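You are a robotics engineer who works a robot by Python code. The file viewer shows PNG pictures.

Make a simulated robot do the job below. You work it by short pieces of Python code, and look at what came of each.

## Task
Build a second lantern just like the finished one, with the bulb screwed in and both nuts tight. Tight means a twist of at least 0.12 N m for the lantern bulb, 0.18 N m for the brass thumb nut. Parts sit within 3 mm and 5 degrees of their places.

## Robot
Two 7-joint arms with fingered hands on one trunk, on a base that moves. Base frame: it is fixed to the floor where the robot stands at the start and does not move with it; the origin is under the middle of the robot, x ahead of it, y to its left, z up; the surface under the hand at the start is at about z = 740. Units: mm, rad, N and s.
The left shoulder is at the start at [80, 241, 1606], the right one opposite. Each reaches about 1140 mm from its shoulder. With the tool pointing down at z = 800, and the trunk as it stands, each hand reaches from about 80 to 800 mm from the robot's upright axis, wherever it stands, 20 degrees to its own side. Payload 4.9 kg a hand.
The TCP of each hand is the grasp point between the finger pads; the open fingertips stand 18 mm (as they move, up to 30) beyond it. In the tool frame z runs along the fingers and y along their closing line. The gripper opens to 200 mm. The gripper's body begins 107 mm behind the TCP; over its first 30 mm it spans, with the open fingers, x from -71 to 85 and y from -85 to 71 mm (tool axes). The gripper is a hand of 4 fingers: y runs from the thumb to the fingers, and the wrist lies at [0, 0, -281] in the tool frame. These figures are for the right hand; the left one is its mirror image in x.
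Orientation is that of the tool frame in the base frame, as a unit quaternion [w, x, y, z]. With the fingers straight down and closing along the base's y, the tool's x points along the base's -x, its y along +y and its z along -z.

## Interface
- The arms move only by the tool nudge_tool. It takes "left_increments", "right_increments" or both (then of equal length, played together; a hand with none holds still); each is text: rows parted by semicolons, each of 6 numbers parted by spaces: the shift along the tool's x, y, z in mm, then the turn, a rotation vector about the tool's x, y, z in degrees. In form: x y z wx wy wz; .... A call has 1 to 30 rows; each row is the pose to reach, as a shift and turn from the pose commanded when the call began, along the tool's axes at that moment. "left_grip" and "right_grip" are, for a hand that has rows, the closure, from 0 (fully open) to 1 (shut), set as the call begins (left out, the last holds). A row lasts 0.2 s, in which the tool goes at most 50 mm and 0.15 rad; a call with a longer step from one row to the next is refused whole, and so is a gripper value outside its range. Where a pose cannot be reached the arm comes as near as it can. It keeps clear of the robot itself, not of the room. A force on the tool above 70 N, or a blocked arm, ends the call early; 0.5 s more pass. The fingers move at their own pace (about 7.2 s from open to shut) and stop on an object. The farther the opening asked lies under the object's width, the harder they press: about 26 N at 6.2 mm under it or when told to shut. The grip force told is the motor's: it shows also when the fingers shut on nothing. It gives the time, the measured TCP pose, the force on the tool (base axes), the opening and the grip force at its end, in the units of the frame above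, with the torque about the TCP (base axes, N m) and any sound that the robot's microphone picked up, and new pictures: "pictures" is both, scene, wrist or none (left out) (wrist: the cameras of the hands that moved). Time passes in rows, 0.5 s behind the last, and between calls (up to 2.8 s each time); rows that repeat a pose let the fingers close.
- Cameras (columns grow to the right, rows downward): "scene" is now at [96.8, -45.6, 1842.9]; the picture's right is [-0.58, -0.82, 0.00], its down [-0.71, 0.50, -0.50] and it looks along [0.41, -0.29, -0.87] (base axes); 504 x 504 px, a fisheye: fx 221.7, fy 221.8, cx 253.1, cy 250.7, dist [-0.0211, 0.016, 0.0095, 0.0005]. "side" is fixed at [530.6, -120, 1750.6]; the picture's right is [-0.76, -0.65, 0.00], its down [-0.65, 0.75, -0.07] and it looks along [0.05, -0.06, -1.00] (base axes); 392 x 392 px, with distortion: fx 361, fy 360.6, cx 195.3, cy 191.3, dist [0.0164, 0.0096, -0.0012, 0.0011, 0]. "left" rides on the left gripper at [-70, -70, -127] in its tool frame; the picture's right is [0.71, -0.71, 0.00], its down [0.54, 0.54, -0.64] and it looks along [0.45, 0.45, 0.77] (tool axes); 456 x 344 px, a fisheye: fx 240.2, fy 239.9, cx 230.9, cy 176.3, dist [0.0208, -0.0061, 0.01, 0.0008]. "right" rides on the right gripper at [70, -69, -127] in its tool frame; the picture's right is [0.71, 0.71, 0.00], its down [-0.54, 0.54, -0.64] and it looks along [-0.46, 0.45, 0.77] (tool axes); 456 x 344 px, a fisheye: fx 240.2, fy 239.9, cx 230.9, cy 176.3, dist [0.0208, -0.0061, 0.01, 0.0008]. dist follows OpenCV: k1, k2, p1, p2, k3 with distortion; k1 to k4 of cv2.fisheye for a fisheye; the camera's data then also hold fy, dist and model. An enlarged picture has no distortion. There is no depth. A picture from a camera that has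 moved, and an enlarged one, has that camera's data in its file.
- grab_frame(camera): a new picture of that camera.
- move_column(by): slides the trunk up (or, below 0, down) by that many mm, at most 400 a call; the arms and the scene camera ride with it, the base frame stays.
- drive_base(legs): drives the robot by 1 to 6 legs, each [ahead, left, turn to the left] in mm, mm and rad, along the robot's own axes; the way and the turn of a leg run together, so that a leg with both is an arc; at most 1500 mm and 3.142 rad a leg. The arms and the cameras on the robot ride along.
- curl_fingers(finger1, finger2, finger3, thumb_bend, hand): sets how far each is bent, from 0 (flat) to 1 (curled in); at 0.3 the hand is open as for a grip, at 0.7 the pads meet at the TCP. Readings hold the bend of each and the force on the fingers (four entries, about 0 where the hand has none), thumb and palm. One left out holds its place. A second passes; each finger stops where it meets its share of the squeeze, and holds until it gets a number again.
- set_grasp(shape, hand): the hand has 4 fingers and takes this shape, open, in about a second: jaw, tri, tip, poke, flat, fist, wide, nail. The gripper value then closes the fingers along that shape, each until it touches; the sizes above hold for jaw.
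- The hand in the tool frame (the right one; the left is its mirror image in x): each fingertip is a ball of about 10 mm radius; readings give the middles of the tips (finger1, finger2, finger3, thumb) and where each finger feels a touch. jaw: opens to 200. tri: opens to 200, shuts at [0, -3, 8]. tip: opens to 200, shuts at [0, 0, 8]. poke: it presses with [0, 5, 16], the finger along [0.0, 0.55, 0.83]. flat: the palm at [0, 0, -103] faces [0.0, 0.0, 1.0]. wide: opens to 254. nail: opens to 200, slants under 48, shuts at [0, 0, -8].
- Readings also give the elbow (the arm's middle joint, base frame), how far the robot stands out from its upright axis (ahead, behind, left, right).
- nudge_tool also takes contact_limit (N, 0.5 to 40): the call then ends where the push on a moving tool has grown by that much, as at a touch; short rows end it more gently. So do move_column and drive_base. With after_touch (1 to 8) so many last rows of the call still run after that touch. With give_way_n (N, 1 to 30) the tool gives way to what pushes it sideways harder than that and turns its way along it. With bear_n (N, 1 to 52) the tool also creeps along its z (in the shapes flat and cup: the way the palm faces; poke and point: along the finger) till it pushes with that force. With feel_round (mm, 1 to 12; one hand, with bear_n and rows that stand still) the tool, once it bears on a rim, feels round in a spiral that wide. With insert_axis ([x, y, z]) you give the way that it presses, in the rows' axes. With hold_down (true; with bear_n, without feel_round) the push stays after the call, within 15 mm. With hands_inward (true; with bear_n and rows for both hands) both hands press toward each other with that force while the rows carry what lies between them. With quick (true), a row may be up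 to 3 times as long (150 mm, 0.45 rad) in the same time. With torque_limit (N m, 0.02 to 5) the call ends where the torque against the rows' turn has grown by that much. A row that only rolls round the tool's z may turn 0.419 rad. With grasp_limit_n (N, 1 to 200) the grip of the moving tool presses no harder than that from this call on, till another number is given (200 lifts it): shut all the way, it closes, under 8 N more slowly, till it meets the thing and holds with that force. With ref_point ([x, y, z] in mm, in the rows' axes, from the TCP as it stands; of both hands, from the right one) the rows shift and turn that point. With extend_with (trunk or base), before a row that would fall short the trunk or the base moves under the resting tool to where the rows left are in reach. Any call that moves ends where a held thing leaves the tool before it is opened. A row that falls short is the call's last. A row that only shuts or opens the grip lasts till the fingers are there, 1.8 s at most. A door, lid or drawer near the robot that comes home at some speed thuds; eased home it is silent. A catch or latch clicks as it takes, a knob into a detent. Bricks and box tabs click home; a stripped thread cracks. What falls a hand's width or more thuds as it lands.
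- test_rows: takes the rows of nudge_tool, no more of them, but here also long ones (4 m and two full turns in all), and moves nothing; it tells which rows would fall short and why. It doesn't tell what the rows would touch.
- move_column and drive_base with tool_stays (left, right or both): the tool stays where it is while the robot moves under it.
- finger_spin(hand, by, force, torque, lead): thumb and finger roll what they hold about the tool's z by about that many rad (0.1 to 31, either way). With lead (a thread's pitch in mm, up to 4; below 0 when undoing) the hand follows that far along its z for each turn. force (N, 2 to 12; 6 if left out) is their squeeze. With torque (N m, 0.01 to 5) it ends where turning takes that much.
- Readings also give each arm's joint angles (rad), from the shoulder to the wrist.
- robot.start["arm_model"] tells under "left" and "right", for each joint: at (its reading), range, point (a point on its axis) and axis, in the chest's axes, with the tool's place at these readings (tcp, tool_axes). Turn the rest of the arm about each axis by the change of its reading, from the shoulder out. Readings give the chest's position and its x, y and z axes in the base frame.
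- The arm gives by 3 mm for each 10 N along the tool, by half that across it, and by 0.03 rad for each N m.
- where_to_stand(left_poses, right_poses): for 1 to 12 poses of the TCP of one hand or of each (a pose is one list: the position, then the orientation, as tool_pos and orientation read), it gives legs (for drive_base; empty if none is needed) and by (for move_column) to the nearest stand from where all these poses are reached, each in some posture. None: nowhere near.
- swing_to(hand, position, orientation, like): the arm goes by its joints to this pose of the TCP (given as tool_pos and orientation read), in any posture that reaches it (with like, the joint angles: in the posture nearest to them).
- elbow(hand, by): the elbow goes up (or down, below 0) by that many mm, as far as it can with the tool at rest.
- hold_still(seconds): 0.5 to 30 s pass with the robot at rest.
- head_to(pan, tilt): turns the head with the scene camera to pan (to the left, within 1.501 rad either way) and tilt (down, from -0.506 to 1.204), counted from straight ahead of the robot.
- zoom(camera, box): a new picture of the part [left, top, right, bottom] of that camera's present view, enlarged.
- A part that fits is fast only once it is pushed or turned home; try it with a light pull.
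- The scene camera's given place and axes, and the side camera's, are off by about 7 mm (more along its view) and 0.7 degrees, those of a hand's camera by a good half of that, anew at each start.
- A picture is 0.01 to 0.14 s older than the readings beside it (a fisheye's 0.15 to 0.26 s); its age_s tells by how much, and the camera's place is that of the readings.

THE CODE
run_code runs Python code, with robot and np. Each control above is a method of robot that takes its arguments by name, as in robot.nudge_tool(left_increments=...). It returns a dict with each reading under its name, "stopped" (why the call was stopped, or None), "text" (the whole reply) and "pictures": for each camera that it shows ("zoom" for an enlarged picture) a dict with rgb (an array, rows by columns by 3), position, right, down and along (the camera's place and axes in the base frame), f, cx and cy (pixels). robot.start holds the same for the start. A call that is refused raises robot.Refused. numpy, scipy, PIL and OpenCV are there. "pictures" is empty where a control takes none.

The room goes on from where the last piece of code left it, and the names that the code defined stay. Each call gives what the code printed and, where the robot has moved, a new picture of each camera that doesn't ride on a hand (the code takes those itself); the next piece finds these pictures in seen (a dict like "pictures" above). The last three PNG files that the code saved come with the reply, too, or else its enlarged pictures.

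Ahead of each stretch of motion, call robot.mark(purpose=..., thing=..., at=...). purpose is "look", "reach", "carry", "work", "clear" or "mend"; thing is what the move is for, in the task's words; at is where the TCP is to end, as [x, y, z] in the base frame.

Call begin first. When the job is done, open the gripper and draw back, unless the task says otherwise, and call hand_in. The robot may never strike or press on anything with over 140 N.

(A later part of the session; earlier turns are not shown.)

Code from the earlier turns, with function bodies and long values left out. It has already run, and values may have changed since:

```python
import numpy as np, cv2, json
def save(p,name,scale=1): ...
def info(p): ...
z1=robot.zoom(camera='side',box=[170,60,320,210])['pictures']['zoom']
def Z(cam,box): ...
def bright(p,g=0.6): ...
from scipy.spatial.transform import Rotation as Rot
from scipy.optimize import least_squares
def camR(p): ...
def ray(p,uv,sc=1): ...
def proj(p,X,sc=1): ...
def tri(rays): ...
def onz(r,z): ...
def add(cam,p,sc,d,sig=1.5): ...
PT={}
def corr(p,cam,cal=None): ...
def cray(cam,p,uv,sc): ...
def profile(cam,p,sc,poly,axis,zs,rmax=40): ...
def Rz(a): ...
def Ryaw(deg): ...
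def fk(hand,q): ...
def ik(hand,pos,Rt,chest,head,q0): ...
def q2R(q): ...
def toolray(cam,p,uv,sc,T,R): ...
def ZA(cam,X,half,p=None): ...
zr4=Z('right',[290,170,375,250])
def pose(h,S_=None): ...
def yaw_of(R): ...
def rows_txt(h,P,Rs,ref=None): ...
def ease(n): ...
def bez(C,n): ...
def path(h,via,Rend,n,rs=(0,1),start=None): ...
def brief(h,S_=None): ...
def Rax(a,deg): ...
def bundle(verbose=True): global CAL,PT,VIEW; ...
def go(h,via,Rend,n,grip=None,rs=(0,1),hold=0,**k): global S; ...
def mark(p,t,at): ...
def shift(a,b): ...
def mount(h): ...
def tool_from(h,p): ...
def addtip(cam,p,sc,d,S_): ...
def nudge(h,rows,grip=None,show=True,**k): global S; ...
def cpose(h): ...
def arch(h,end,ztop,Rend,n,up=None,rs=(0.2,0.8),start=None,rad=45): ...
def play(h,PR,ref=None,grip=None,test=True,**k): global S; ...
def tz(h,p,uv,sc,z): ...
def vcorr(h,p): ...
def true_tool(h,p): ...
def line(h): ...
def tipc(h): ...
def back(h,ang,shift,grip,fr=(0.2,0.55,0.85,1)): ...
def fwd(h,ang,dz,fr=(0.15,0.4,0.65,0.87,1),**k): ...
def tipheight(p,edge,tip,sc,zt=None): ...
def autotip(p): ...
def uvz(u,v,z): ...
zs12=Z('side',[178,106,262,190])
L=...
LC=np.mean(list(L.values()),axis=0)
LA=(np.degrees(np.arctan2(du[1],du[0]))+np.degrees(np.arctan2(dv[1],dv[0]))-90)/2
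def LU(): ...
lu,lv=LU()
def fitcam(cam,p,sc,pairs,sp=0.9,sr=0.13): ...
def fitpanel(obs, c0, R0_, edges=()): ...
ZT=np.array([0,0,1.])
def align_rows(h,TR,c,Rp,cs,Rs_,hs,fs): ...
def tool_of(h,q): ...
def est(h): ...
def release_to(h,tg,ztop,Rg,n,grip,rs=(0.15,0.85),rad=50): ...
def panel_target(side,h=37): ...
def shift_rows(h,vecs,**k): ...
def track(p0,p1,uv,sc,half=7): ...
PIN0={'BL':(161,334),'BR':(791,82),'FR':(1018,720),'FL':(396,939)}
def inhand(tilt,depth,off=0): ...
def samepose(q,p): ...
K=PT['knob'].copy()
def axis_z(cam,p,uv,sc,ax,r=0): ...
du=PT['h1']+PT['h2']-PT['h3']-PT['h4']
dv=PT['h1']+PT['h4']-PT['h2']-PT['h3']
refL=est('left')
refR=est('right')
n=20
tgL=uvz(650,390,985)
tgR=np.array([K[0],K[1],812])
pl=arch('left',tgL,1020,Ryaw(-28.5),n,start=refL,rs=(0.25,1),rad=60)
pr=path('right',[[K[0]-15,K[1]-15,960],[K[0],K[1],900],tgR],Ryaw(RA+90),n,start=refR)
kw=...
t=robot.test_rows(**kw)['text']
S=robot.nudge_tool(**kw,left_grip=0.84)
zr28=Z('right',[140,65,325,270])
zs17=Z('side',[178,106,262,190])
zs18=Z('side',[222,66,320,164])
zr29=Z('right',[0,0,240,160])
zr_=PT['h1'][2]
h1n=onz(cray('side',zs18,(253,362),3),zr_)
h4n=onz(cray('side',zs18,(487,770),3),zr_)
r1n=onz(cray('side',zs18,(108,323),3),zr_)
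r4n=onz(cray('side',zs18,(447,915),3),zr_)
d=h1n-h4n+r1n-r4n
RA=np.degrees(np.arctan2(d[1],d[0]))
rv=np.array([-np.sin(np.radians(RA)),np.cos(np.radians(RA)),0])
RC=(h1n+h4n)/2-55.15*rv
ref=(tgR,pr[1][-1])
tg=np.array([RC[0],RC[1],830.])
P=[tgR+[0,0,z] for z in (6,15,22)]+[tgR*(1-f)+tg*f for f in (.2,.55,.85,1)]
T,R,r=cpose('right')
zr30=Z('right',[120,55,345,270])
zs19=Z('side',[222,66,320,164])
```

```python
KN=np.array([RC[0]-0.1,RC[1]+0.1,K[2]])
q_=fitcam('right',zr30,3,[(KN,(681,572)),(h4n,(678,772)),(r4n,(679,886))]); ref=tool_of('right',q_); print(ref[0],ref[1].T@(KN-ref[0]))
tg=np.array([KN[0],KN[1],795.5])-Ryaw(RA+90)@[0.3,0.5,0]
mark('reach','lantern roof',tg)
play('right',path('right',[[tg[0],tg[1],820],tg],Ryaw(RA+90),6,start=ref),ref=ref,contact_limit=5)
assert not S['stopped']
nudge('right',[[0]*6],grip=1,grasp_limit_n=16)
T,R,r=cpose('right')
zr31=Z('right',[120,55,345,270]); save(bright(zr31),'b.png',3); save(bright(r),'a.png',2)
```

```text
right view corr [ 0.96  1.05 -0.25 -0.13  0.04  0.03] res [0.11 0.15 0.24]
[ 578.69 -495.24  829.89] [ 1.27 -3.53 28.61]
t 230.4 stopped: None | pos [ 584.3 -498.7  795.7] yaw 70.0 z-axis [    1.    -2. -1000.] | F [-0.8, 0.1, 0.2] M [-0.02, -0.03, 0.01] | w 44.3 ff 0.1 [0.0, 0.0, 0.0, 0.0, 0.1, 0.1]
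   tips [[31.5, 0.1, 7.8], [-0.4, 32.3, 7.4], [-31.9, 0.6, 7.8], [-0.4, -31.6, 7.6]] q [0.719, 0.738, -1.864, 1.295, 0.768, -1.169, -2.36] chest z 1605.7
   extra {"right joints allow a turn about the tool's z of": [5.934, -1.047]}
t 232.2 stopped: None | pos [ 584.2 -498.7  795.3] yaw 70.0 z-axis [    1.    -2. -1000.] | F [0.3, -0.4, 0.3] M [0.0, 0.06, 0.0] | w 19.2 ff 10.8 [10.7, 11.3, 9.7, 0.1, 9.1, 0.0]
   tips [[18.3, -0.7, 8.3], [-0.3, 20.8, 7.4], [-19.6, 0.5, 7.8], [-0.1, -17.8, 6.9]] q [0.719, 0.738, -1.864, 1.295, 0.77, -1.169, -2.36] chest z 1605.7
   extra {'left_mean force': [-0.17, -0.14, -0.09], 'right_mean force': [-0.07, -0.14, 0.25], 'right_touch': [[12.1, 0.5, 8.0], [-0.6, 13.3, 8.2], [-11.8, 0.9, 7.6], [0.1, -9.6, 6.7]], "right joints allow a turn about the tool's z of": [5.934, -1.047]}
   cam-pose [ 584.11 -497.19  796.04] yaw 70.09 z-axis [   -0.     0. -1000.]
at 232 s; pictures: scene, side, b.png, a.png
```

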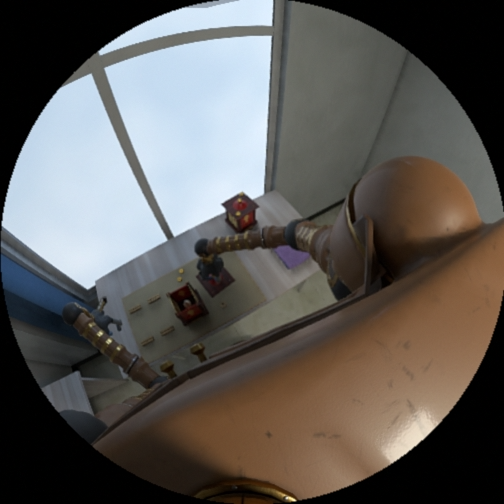

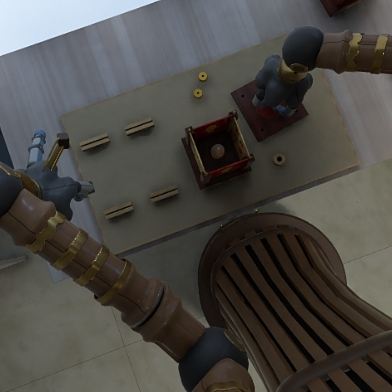

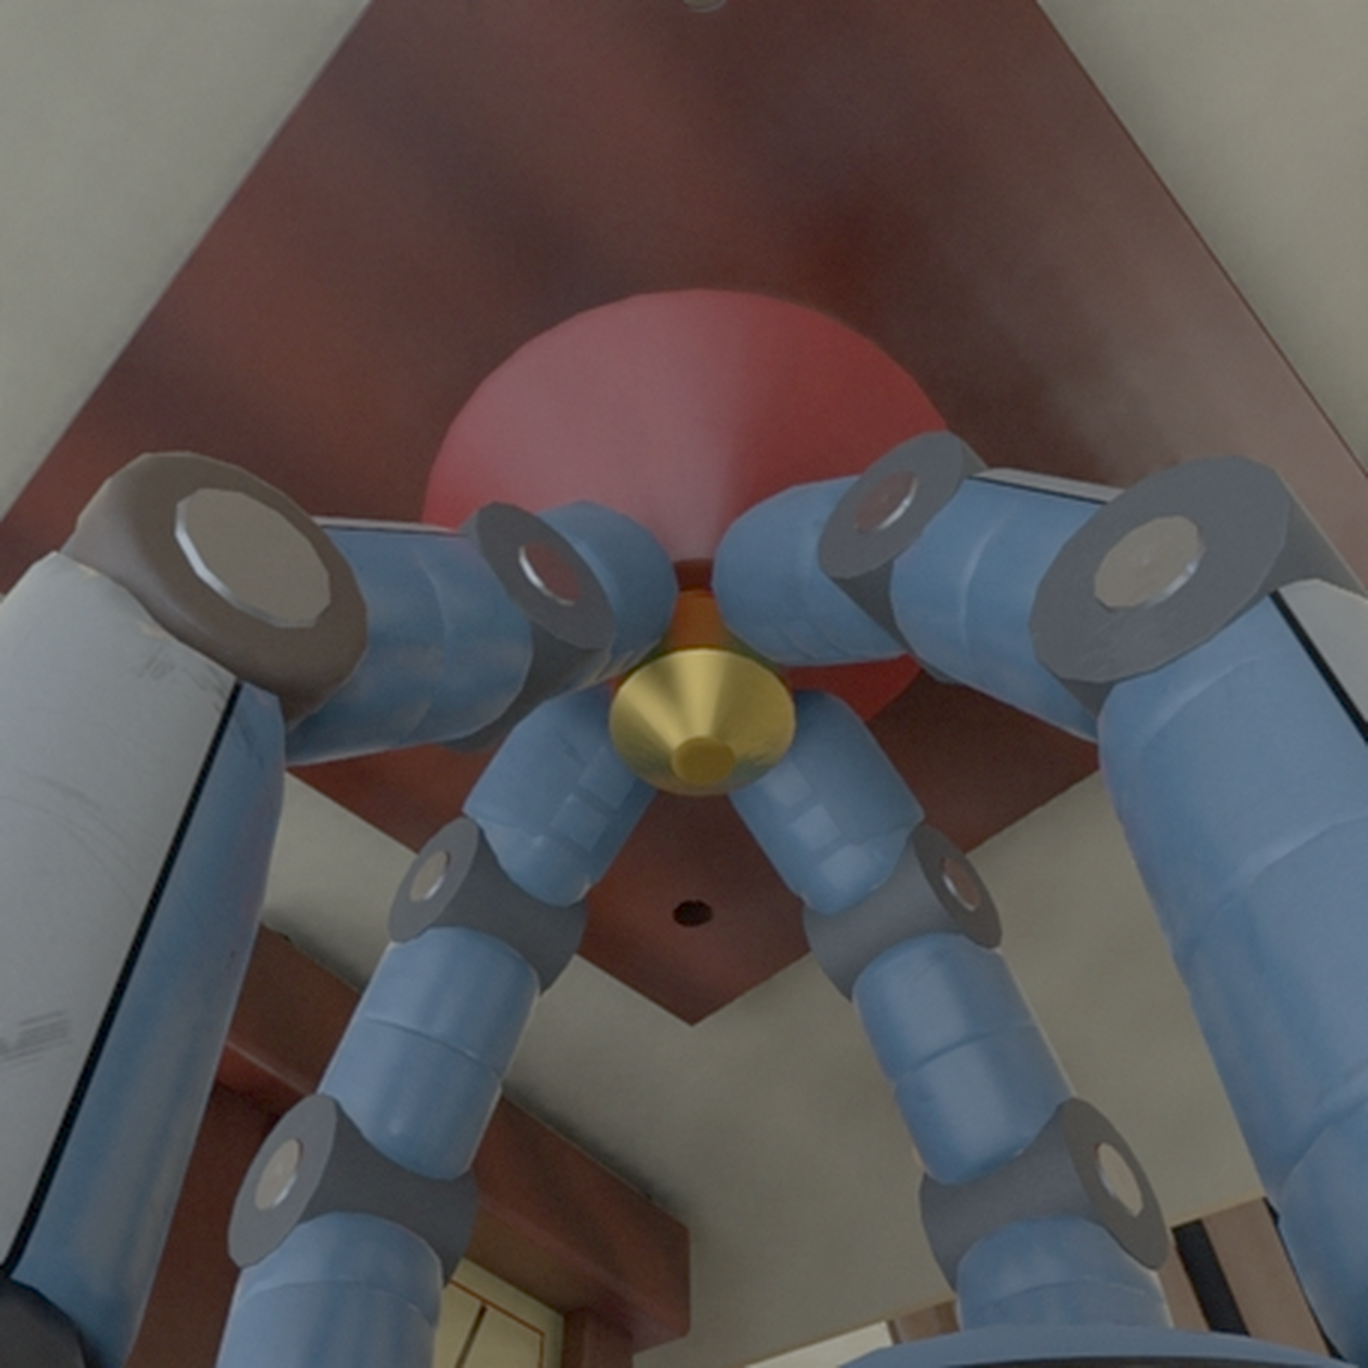

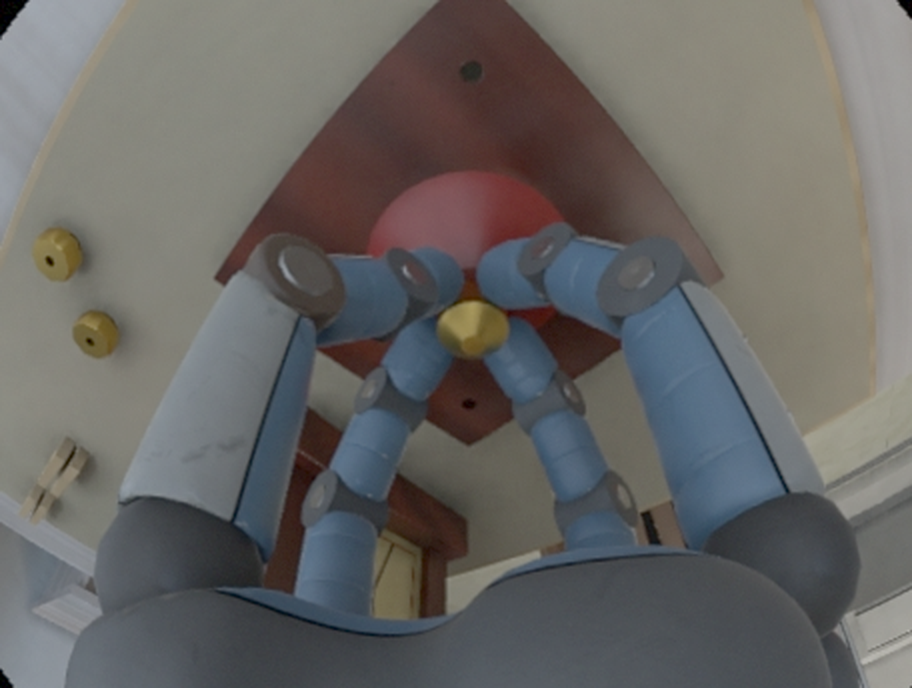

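```python
ref=est('right'); Rg=Ryaw(LA+90)
tg=LC+[0,0,998]-Rg@[-0.3,1.7,0]
mark('carry','lantern roof',tg-[0,0,40])
play('right',arch('right',tg,1022,Rg,22,start=ref,rs=(0.3,0.9),rad=40),ref=ref)
T,R,r=cpose('right')
zr32=Z('right',[100,10,365,240]); save(bright(zr32),'b.png',3); save(bright(r),'a.png',2)
zs20=Z('side',[165,85,280,200]); save(bright(zs20),'c.png',3)
```

```text
t 237.4 stopped: None | pos [ 602.4 -288.7  998.7] yaw 61.5 z-axis [    5.    -1. -1000.] | F [-0.2, 0.1, -1.9] M [0.0, 0.04, 0.01] | w 18.4 ff 15.5 [15.1, 17.1, 13.4, 0.0, 11.9, 0.0]
   tips [[18.0, 0.2, 8.1], [-0.3, 20.8, 7.4], [-19.6, 0.5, 7.8], [-0.1, -16.0, 7.3]] q [0.449, 0.775, -1.669, 1.758, 0.763, -1.632, -1.768] chest z 1605.0
   extra {'right_touch': [[12.1, 0.7, 8.1], [-0.4, 13.6, 8.5], [-12.4, 0.4, 7.8], [0.2, -10.1, 7.9]], "right joints allow a turn about the tool's z of": [5.411, -1.571]}
   cam-pose [ 600.96 -288.02  996.27] yaw 61.57 z-axis [    6.    -3. -1000.]
at 237 s; pictures: scene, side, b.png, a.png, c.png
```

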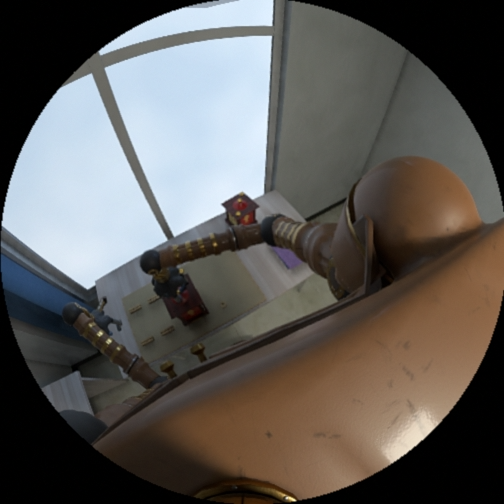

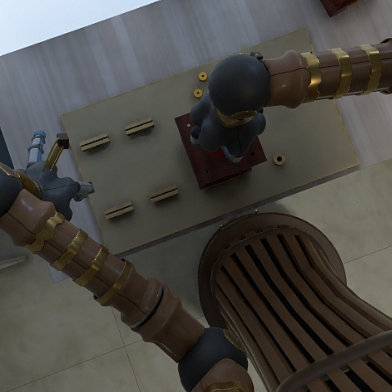

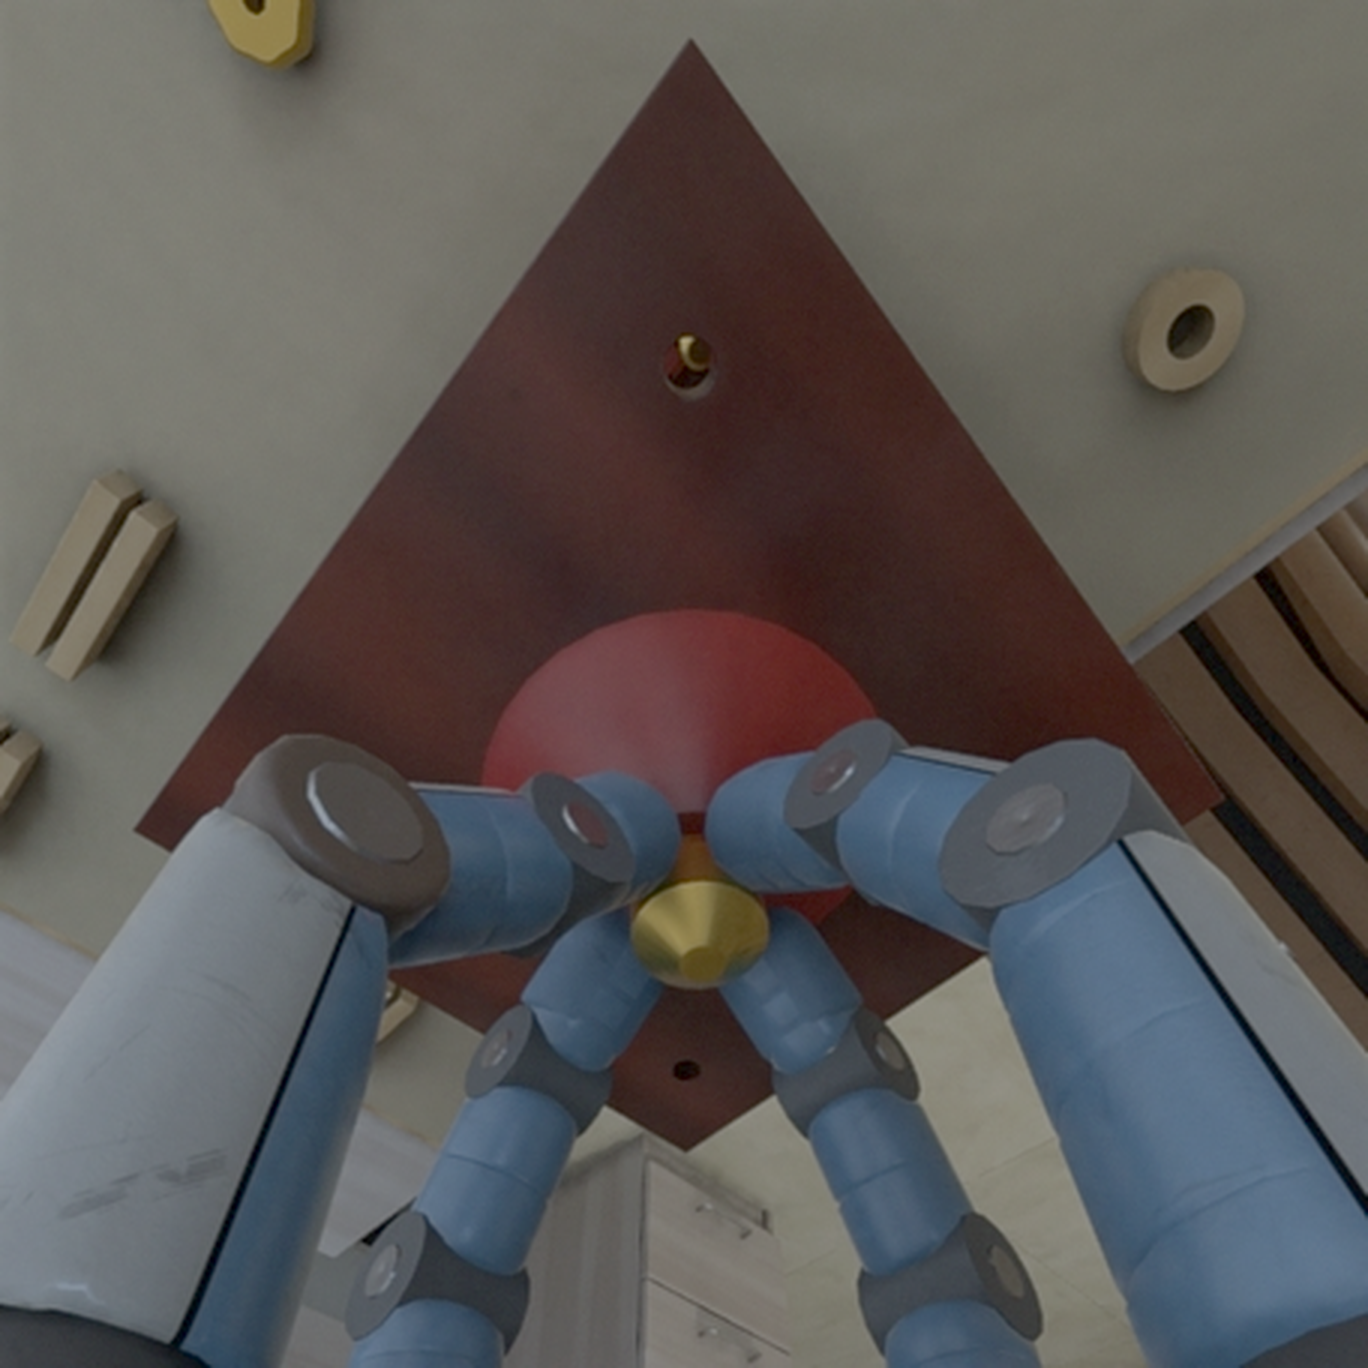

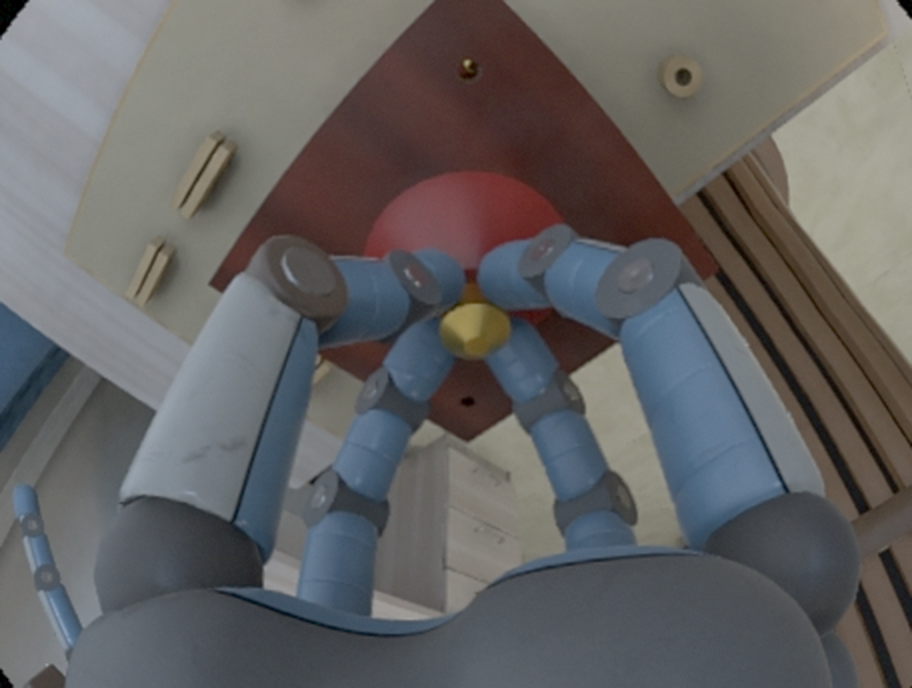

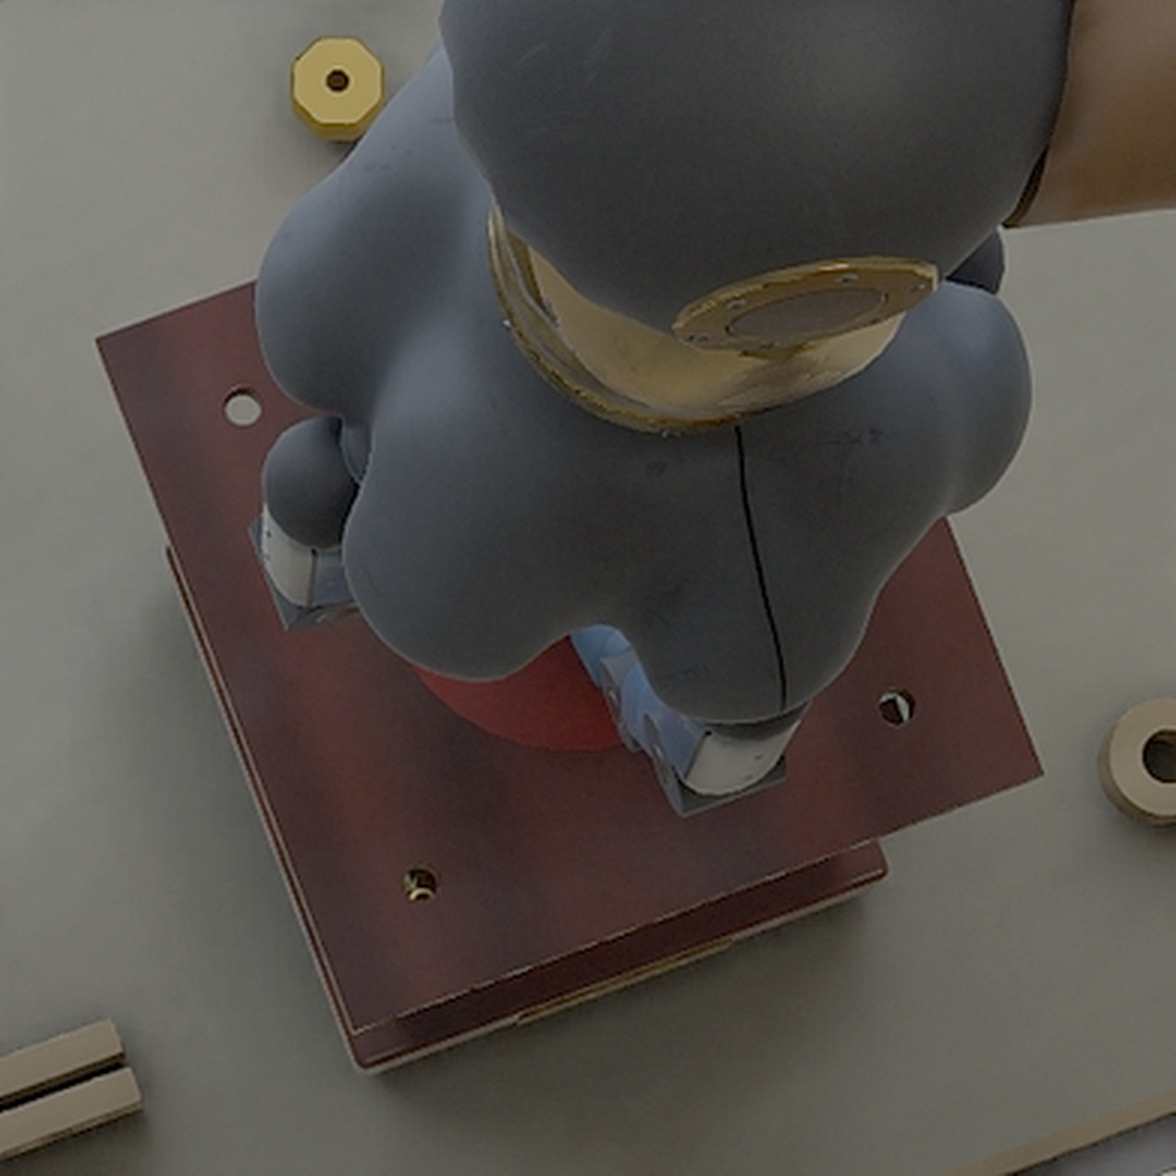

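```python
def fitroof(pr_,sc,static,robs,ps,scs,sobs,c0):
    q=corr(pr_,'right'); Rq=camR(q); o=q['position']; qs=corr(ps,'side'); R0_=np.c_[lu,lv,ZT]
    Ds=[Rq.T@ray(q,uv,sc)[1] for X,uv in static]; Dr=[Rq.T@ray(q,uv,sc)[1] for m,uv in robs]; SR=[ray(qs,uv,scs) for m,uv in sobs]
    def f(x):
        Rc=Rot.from_rotvec(np.radians(x[3:6])).as_matrix(); R=Rot.from_rotvec(np.radians(x[9:])).as_matrix()@R0_; c=c0+x[6:9]
        out=[x[:3]/1.0,x[3:6]/0.13]
        for X,d in zip([s[0] for s in static]+[c+R@np.array(m) for m,uv in robs],Ds+Dr):
            v=Rc.T@(Rq.T@(X-o)-x[:3]); out.append((v-d*np.linalg.norm(v))/0.3)
        for (m,uv),(os,d) in zip(sobs,SR):
            v=c+R@np.array(m)-os; out.append((v-d*(v@d))/0.2)
        return np.concatenate(out)
    s=least_squares(f,np.zeros(12)); sd=np.sqrt(np.diag(np.linalg.inv(s.jac.T@s.jac)))
    print('view',s.x[:6],'res',np.round(np.linalg.norm(s.fun[6:].reshape(-1,3),axis=1),1))
    print('roof offset (u,v,z)',R0_.T@s.x[6:9],'rot',R0_.T@s.x[9:],'sd',sd[6:])
    return corr(q,'x',{'x':s.x[:6]}),c0+s.x[6:9],Rot.from_rotvec(np.radians(s.x[9:])).as_matrix()@R0_
HB=np.array([PT['bulb'][0],PT['bulb'][1],0]); HB[2]=axis_z('side',zs18,(690,1114),3,HB)[0]; print(HB)
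a,b=55.1,80.0
cs=LC+[0,0,908.5]; Rs_=np.c_[lu,lv,ZT]
q_,c,Rp=fitroof(zr32,3,[(L['BR'],(696,353)),(HB,(1191,332))],
 [((a,-a,8),(690,367)),((b,-b,8),(691,37)),((b,b,8),(134,831)),((-b,-b,8),(1227,800)),((-b,b,8),(686,1152)),((-a,a,8),(686,1070)),((0,0,55.1),(702,965))],
 zs20,3,[((a,a,8),(242,406)),((b,b,8),(96,340)),((-a,a,8),(420,884)),((-b,b,8),(352,1031)),((-a,-a,8),(896,707)),((-b,-b,8),(1045,774))],cs)
```

```text
[ 461.4  -394.26  762.  ]
view [ 0.94 -1.09  0.21 -0.04 -0.11  0.1 ] res [1.5 1.  0.9 0.6 1.2 0.5 0.4 0.7 0.4 1.  2.1 1.1 1.2 0.5 1.5]
roof offset (u,v,z) [ 1.98  0.79 40.08] rot [ 0.42 -2.75  0.11] sd [0.09 0.11 0.48 0.19 0.15 0.05]
at 237 s; pictures: none, as the robot has not moved
```

```python
TRr=tool_of('right',q_)
PR=align_rows('right',TRr,c,Rp,cs,Rs_,[38,35,32,29.5,28],[.25,.6,.9,1,1])
play('right',PR,ref=TRr,contact_limit=3)
zr33=Z('right',[100,10,365,240]); save(bright(zr33),'b.png',3)
zs21=Z('side',[165,85,280,200]); save(bright(zs21),'c.png',3)
```

```text
t 238.9 stopped: None | pos [ 601.4 -290.3  984.8] yaw 61.5 z-axis [ -36.   14. -999.] | F [0.2, -0.7, -1.9] M [0.01, -0.04, 0.03] | w 18.4 ff 15.9 [15.1, 17.1, 13.6, 0.0, 12.0, 0.0]
   tips [[18.0, 0.2, 8.1], [-0.3, 20.8, 7.4], [-19.6, 0.5, 7.8], [-0.1, -16.0, 7.3]] q [0.433, 0.77, -1.653, 1.702, 0.799, -1.621, -1.799] chest z 1605.0
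   extra {'right_touch': [[12.2, 1.0, 7.9], [-0.1, 14.1, 7.5], [-11.4, 0.8, 8.0], [0.4, -10.6, 8.2]], "right joints allow a turn about the tool's z of": [5.411, -1.396]}
at 239 s; pictures: scene, side, b.png, c.png
```

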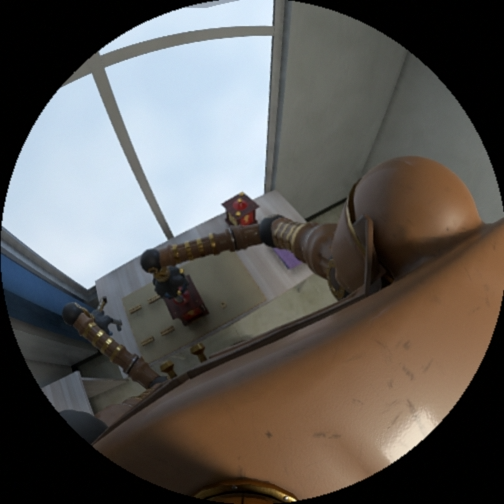

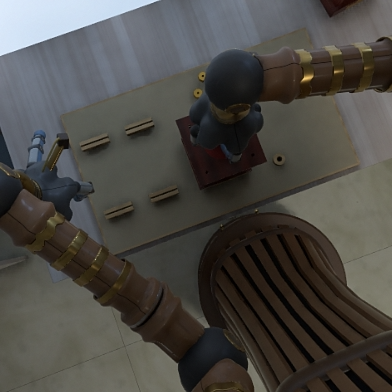

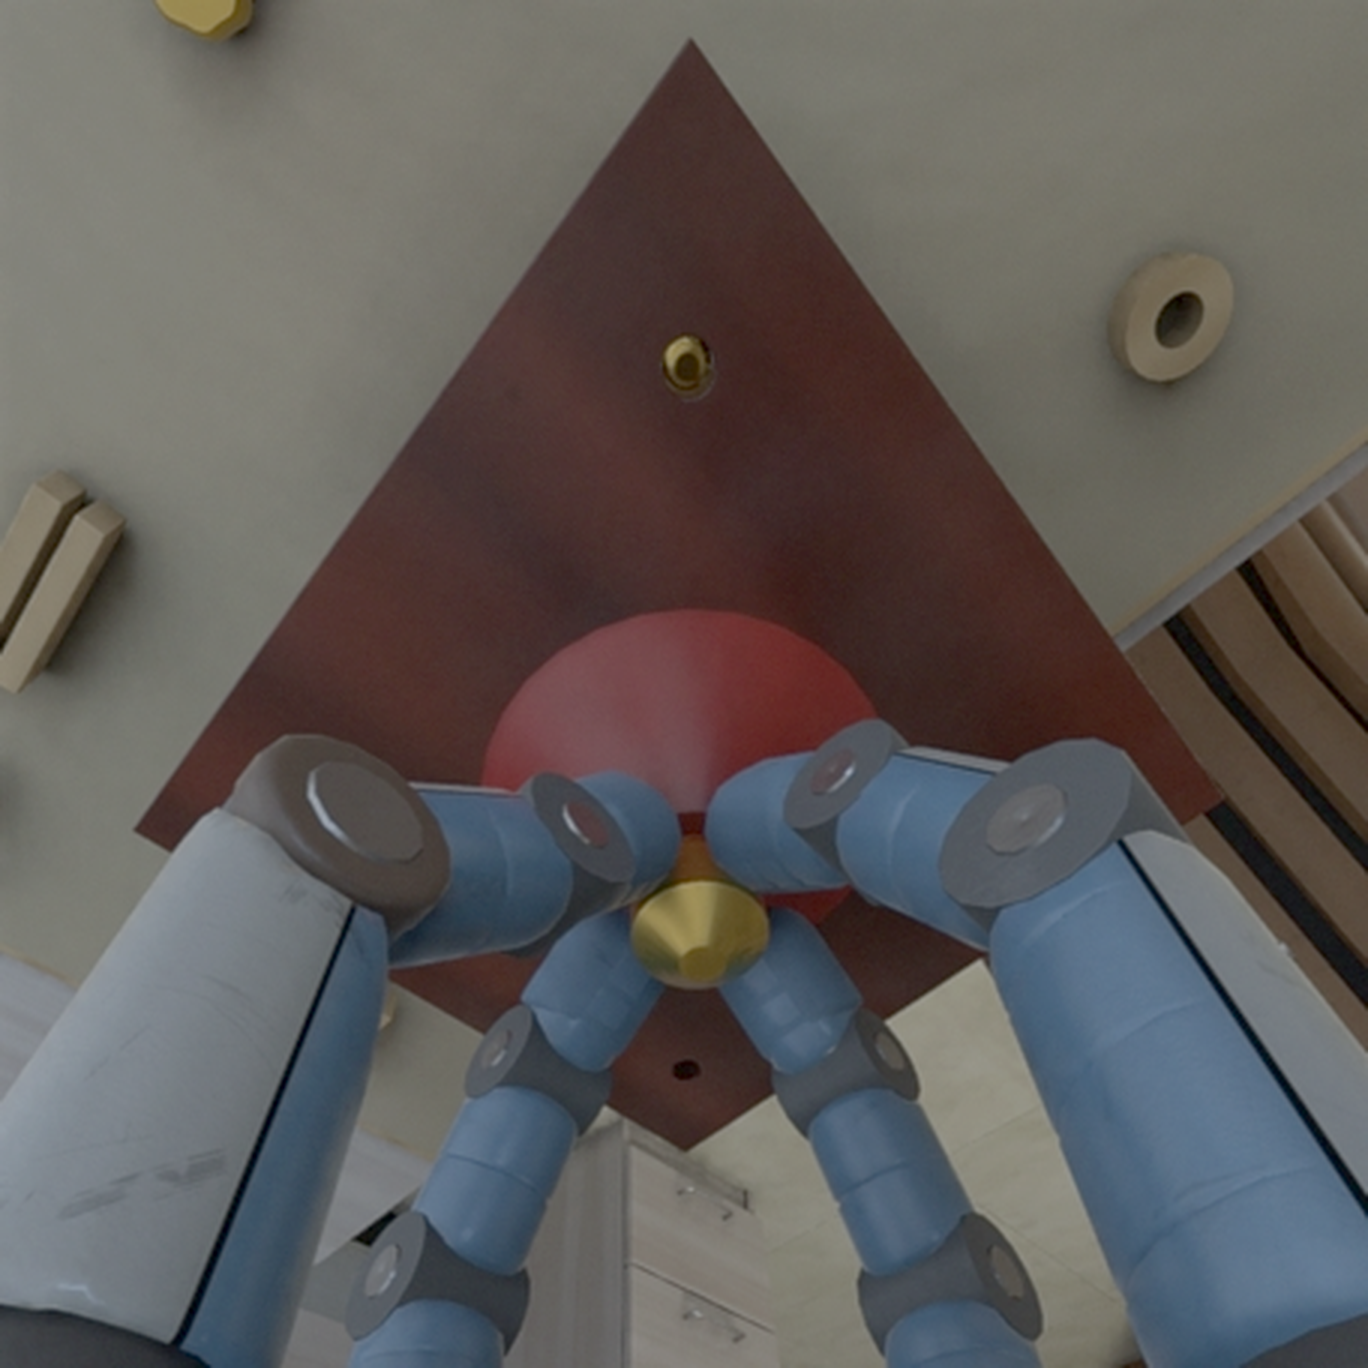

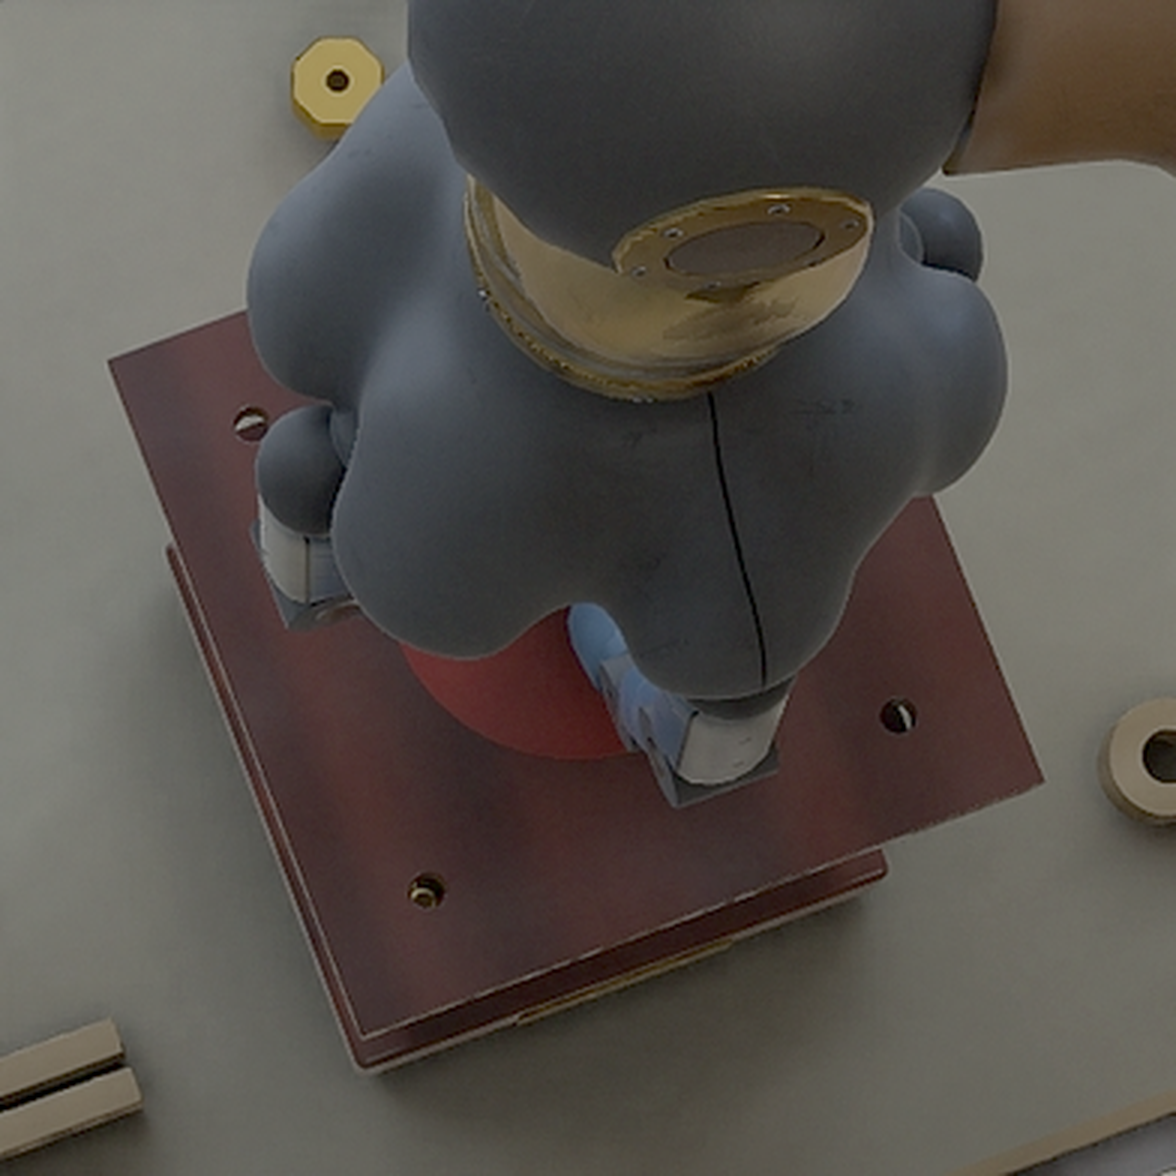

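```python
robs=[((a,-a,8),(690,367)),((b,-b,8),(691,37)),((b,b,8),(134,831)),((-b,-b,8),(1227,800)),((-b,b,8),(686,1152)),((-a,a,8),(686,1070)),((0,0,55.1),(702,965))]
q_,c,Rp=fitroof(zr33,3,[(L['BR'],(687,365)),(HB,(1179,319))],robs,
 zs21,3,[((a,a,8),(251,425)),((b,b,8),(107,360)),((-a,a,8),(426,890)),((-b,b,8),(360,1036)),((-a,-a,8),(898,715)),((-b,-b,8),(1045,781))],cs)
off=Rs_.T@(c-cs); assert max(abs(off[:2]))<1.8
TRr=tool_of('right',q_)
PR=align_rows('right',TRr,c,Rp,cs,Rs_,[26.5,24.5,22,18,14,11,9,7,5,3,1,-0.5,-2],[.6]+[1]*12)
play('right',PR,ref=TRr,contact_limit=5)
print(PR[0][-1])
zr34=Z('right',[100,10,365,240]); save(bright(zr34),'b.png',3)
zs22=Z('side',[165,85,280,200]); save(bright(zs22),'c.png',3)
```

```text
view [ 0.44 -0.58  0.94 -0.01 -0.07  0.1 ] res [0.8 0.5 0.8 0.4 1.3 0.5 0.4 0.6 0.3 0.4 1.6 1.4 0.7 0.5 0.5]
roof offset (u,v,z) [ 0.87 -0.74 28.34] rot [ 0.06 -0.16  0.14] sd [0.09 0.11 0.46 0.19 0.14 0.05]
t 241.9 stopped: stopped in row 13 (right hand): the force on the tool changed by as much as was asked; the commanded pose now lies on the row's line, as far along as the tool got | pos [ 599.3 -289.2  960.6] yaw 61.5 z-axis [ -51.   16. -999.] | F [-0.4, 0.4, -0.5] M [0.02, 0.01, 0.01] | w 18.7 ff 15.7 [15.9, 18.6, 15.4, 0.1, 10.6, 0.0]
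   tips [[18.0, 0.2, 8.1], [-0.3, 20.8, 7.4], [-19.1, 1.4, 8.6], [-0.1, -16.0, 7.3]] q [0.424, 0.75, -1.663, 1.648, 0.791, -1.585, -1.822] chest z 1604.9
   extra {'right_touch': [[10.7, 0.8, 7.4], [0.2, 15.3, 8.1], [-11.4, 2.3, 8.0], [0.7, -9.3, 6.6]], "right joints allow a turn about the tool's z of": [5.411, -1.396], 'stopped in row 13 (right hand)': "the force on the tool changed by as much as was asked; the commanded pose now lies on the row's line, as far along as the tool got"}
[ 600.56 -289.29  953.41]
at 242 s; pictures: scene, side, b.png, c.png
```

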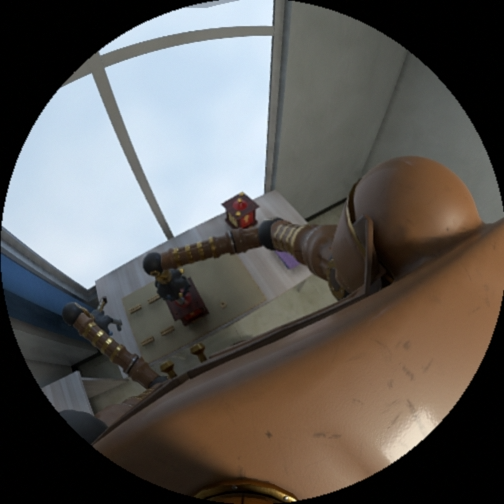

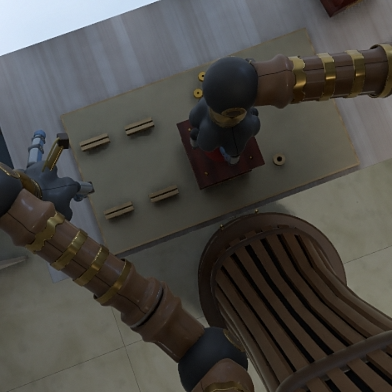

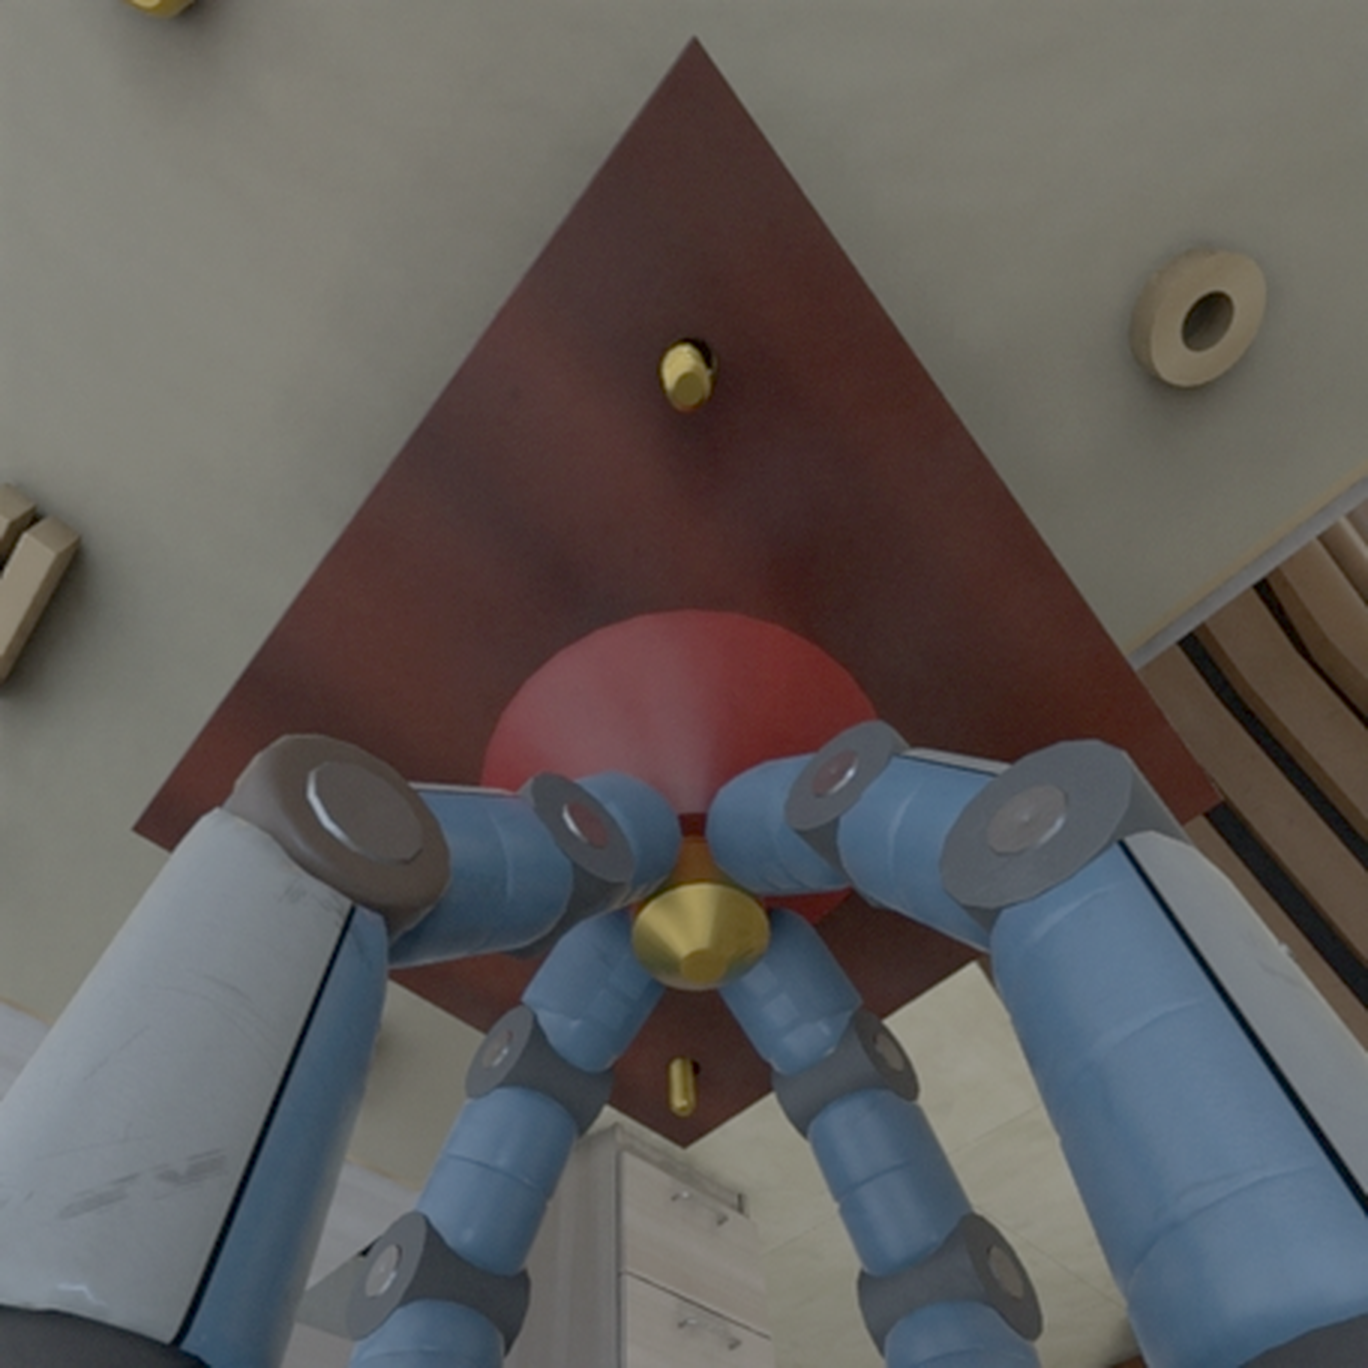

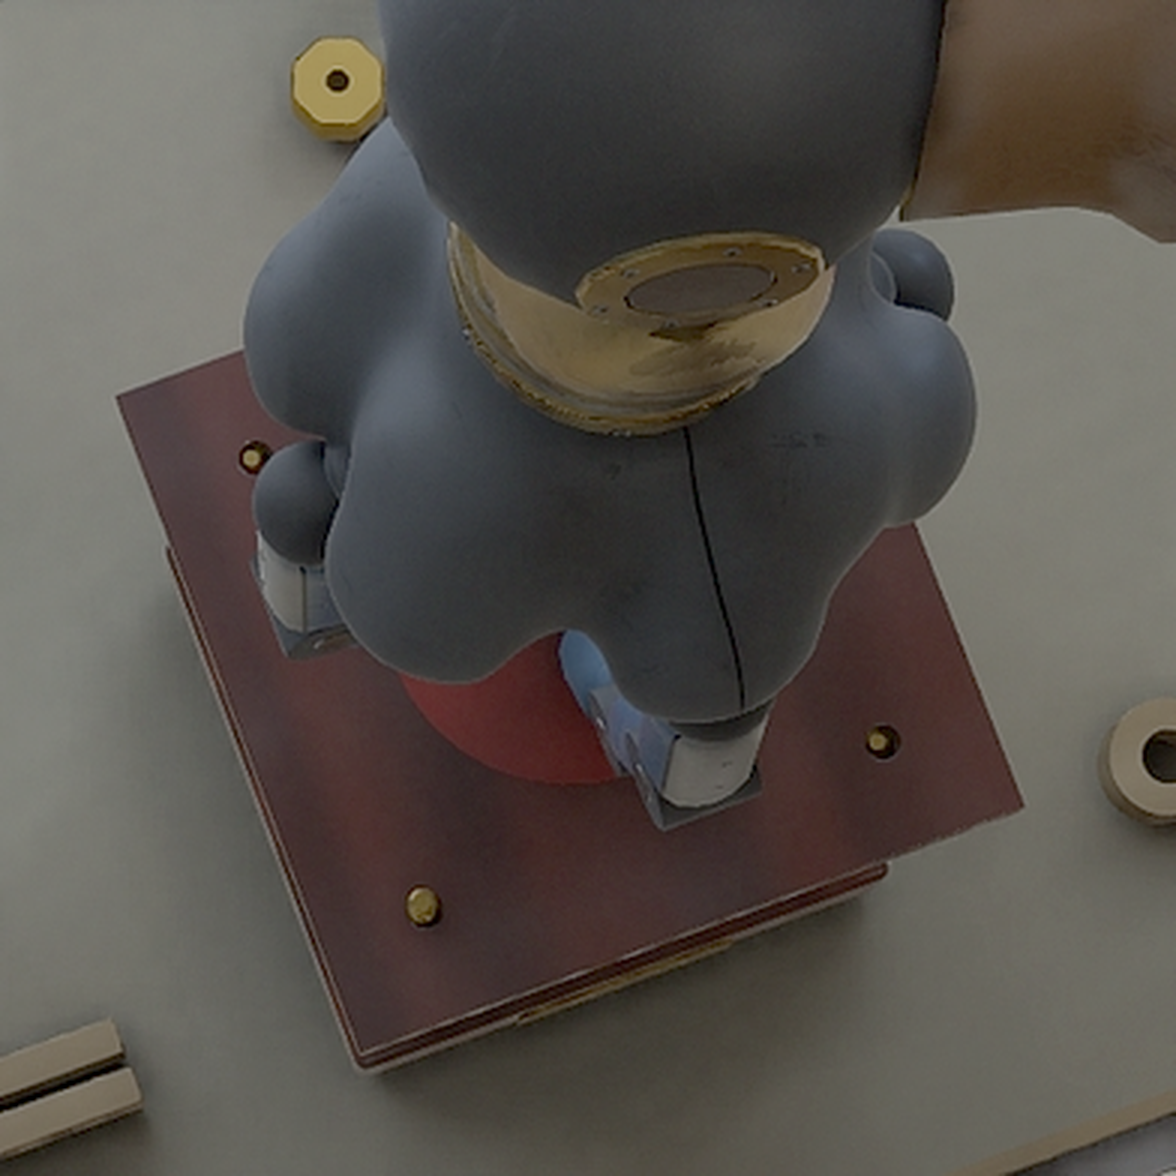

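```python
robs=[((b,-b,8),(695,35)),((b,b,8),(132,829)),((-b,-b,8),(1226,799)),((-b,b,8),(684,1148)),((0,0,55.1),(703,967))]
q_,c,Rp=fitroof(zr34,3,[(L['BR'],(686,388)),(L['FL'],(683,1111)),(HB,(1207,321))],robs,
 zs22,3,[((a,a,8),(255,457)),((b,b,8),(116,397)),((-b,b,8),(360,1054)),((-a,-a,8),(883,742)),((-b,-b,8),(1025,806))],cs)
zs23=Z('side',[168,52,233,117]); save(bright(zs23),'a.png',2.5)
for k,p,sc,cam,vs in [('n2',zs22,3,'side',[(321,38),(358,37),(382,62),(382,99),(357,124),(320,124),(294,99),(294,62)])]:
    X=np.array([onz(cray(cam,p,uv,sc),PT[k][2]) for uv in vs]); cc=X.mean(0); an=np.degrees(np.arctan2(X[:,1]-cc[1],X[:,0]-cc[0]))
    print(k,cc,PT[k],np.linalg.norm(X-cc,axis=1),(an+22.5)%45)
save(bright(z1['rgb'][20:110,50:120]),'b.png',10)
```

```text
view [ 0.83 -1.12  1.12  0.03 -0.15  0.05] res [1.7 1.2 0.7 0.8 0.9 1.1 0.6 0.3 2.7 1.4 1.4 0.3 0.7]
roof offset (u,v,z) [-0.76 -0.9   2.9 ] rot [-0.54 -0.19 -0.01] sd [0.09 0.1  0.32 0.2  0.15 0.05]
n2 [ 751.93 -387.18  761.41] [ 752.09 -387.05  761.41] [12.82 13.3  12.96 12.92 13.11 13.12 13.18 13.2 ] [40.55 40.09 42.37 40.32 41.29 41.08 41.66 40.56]
at 242 s; pictures: a.png, b.png
```

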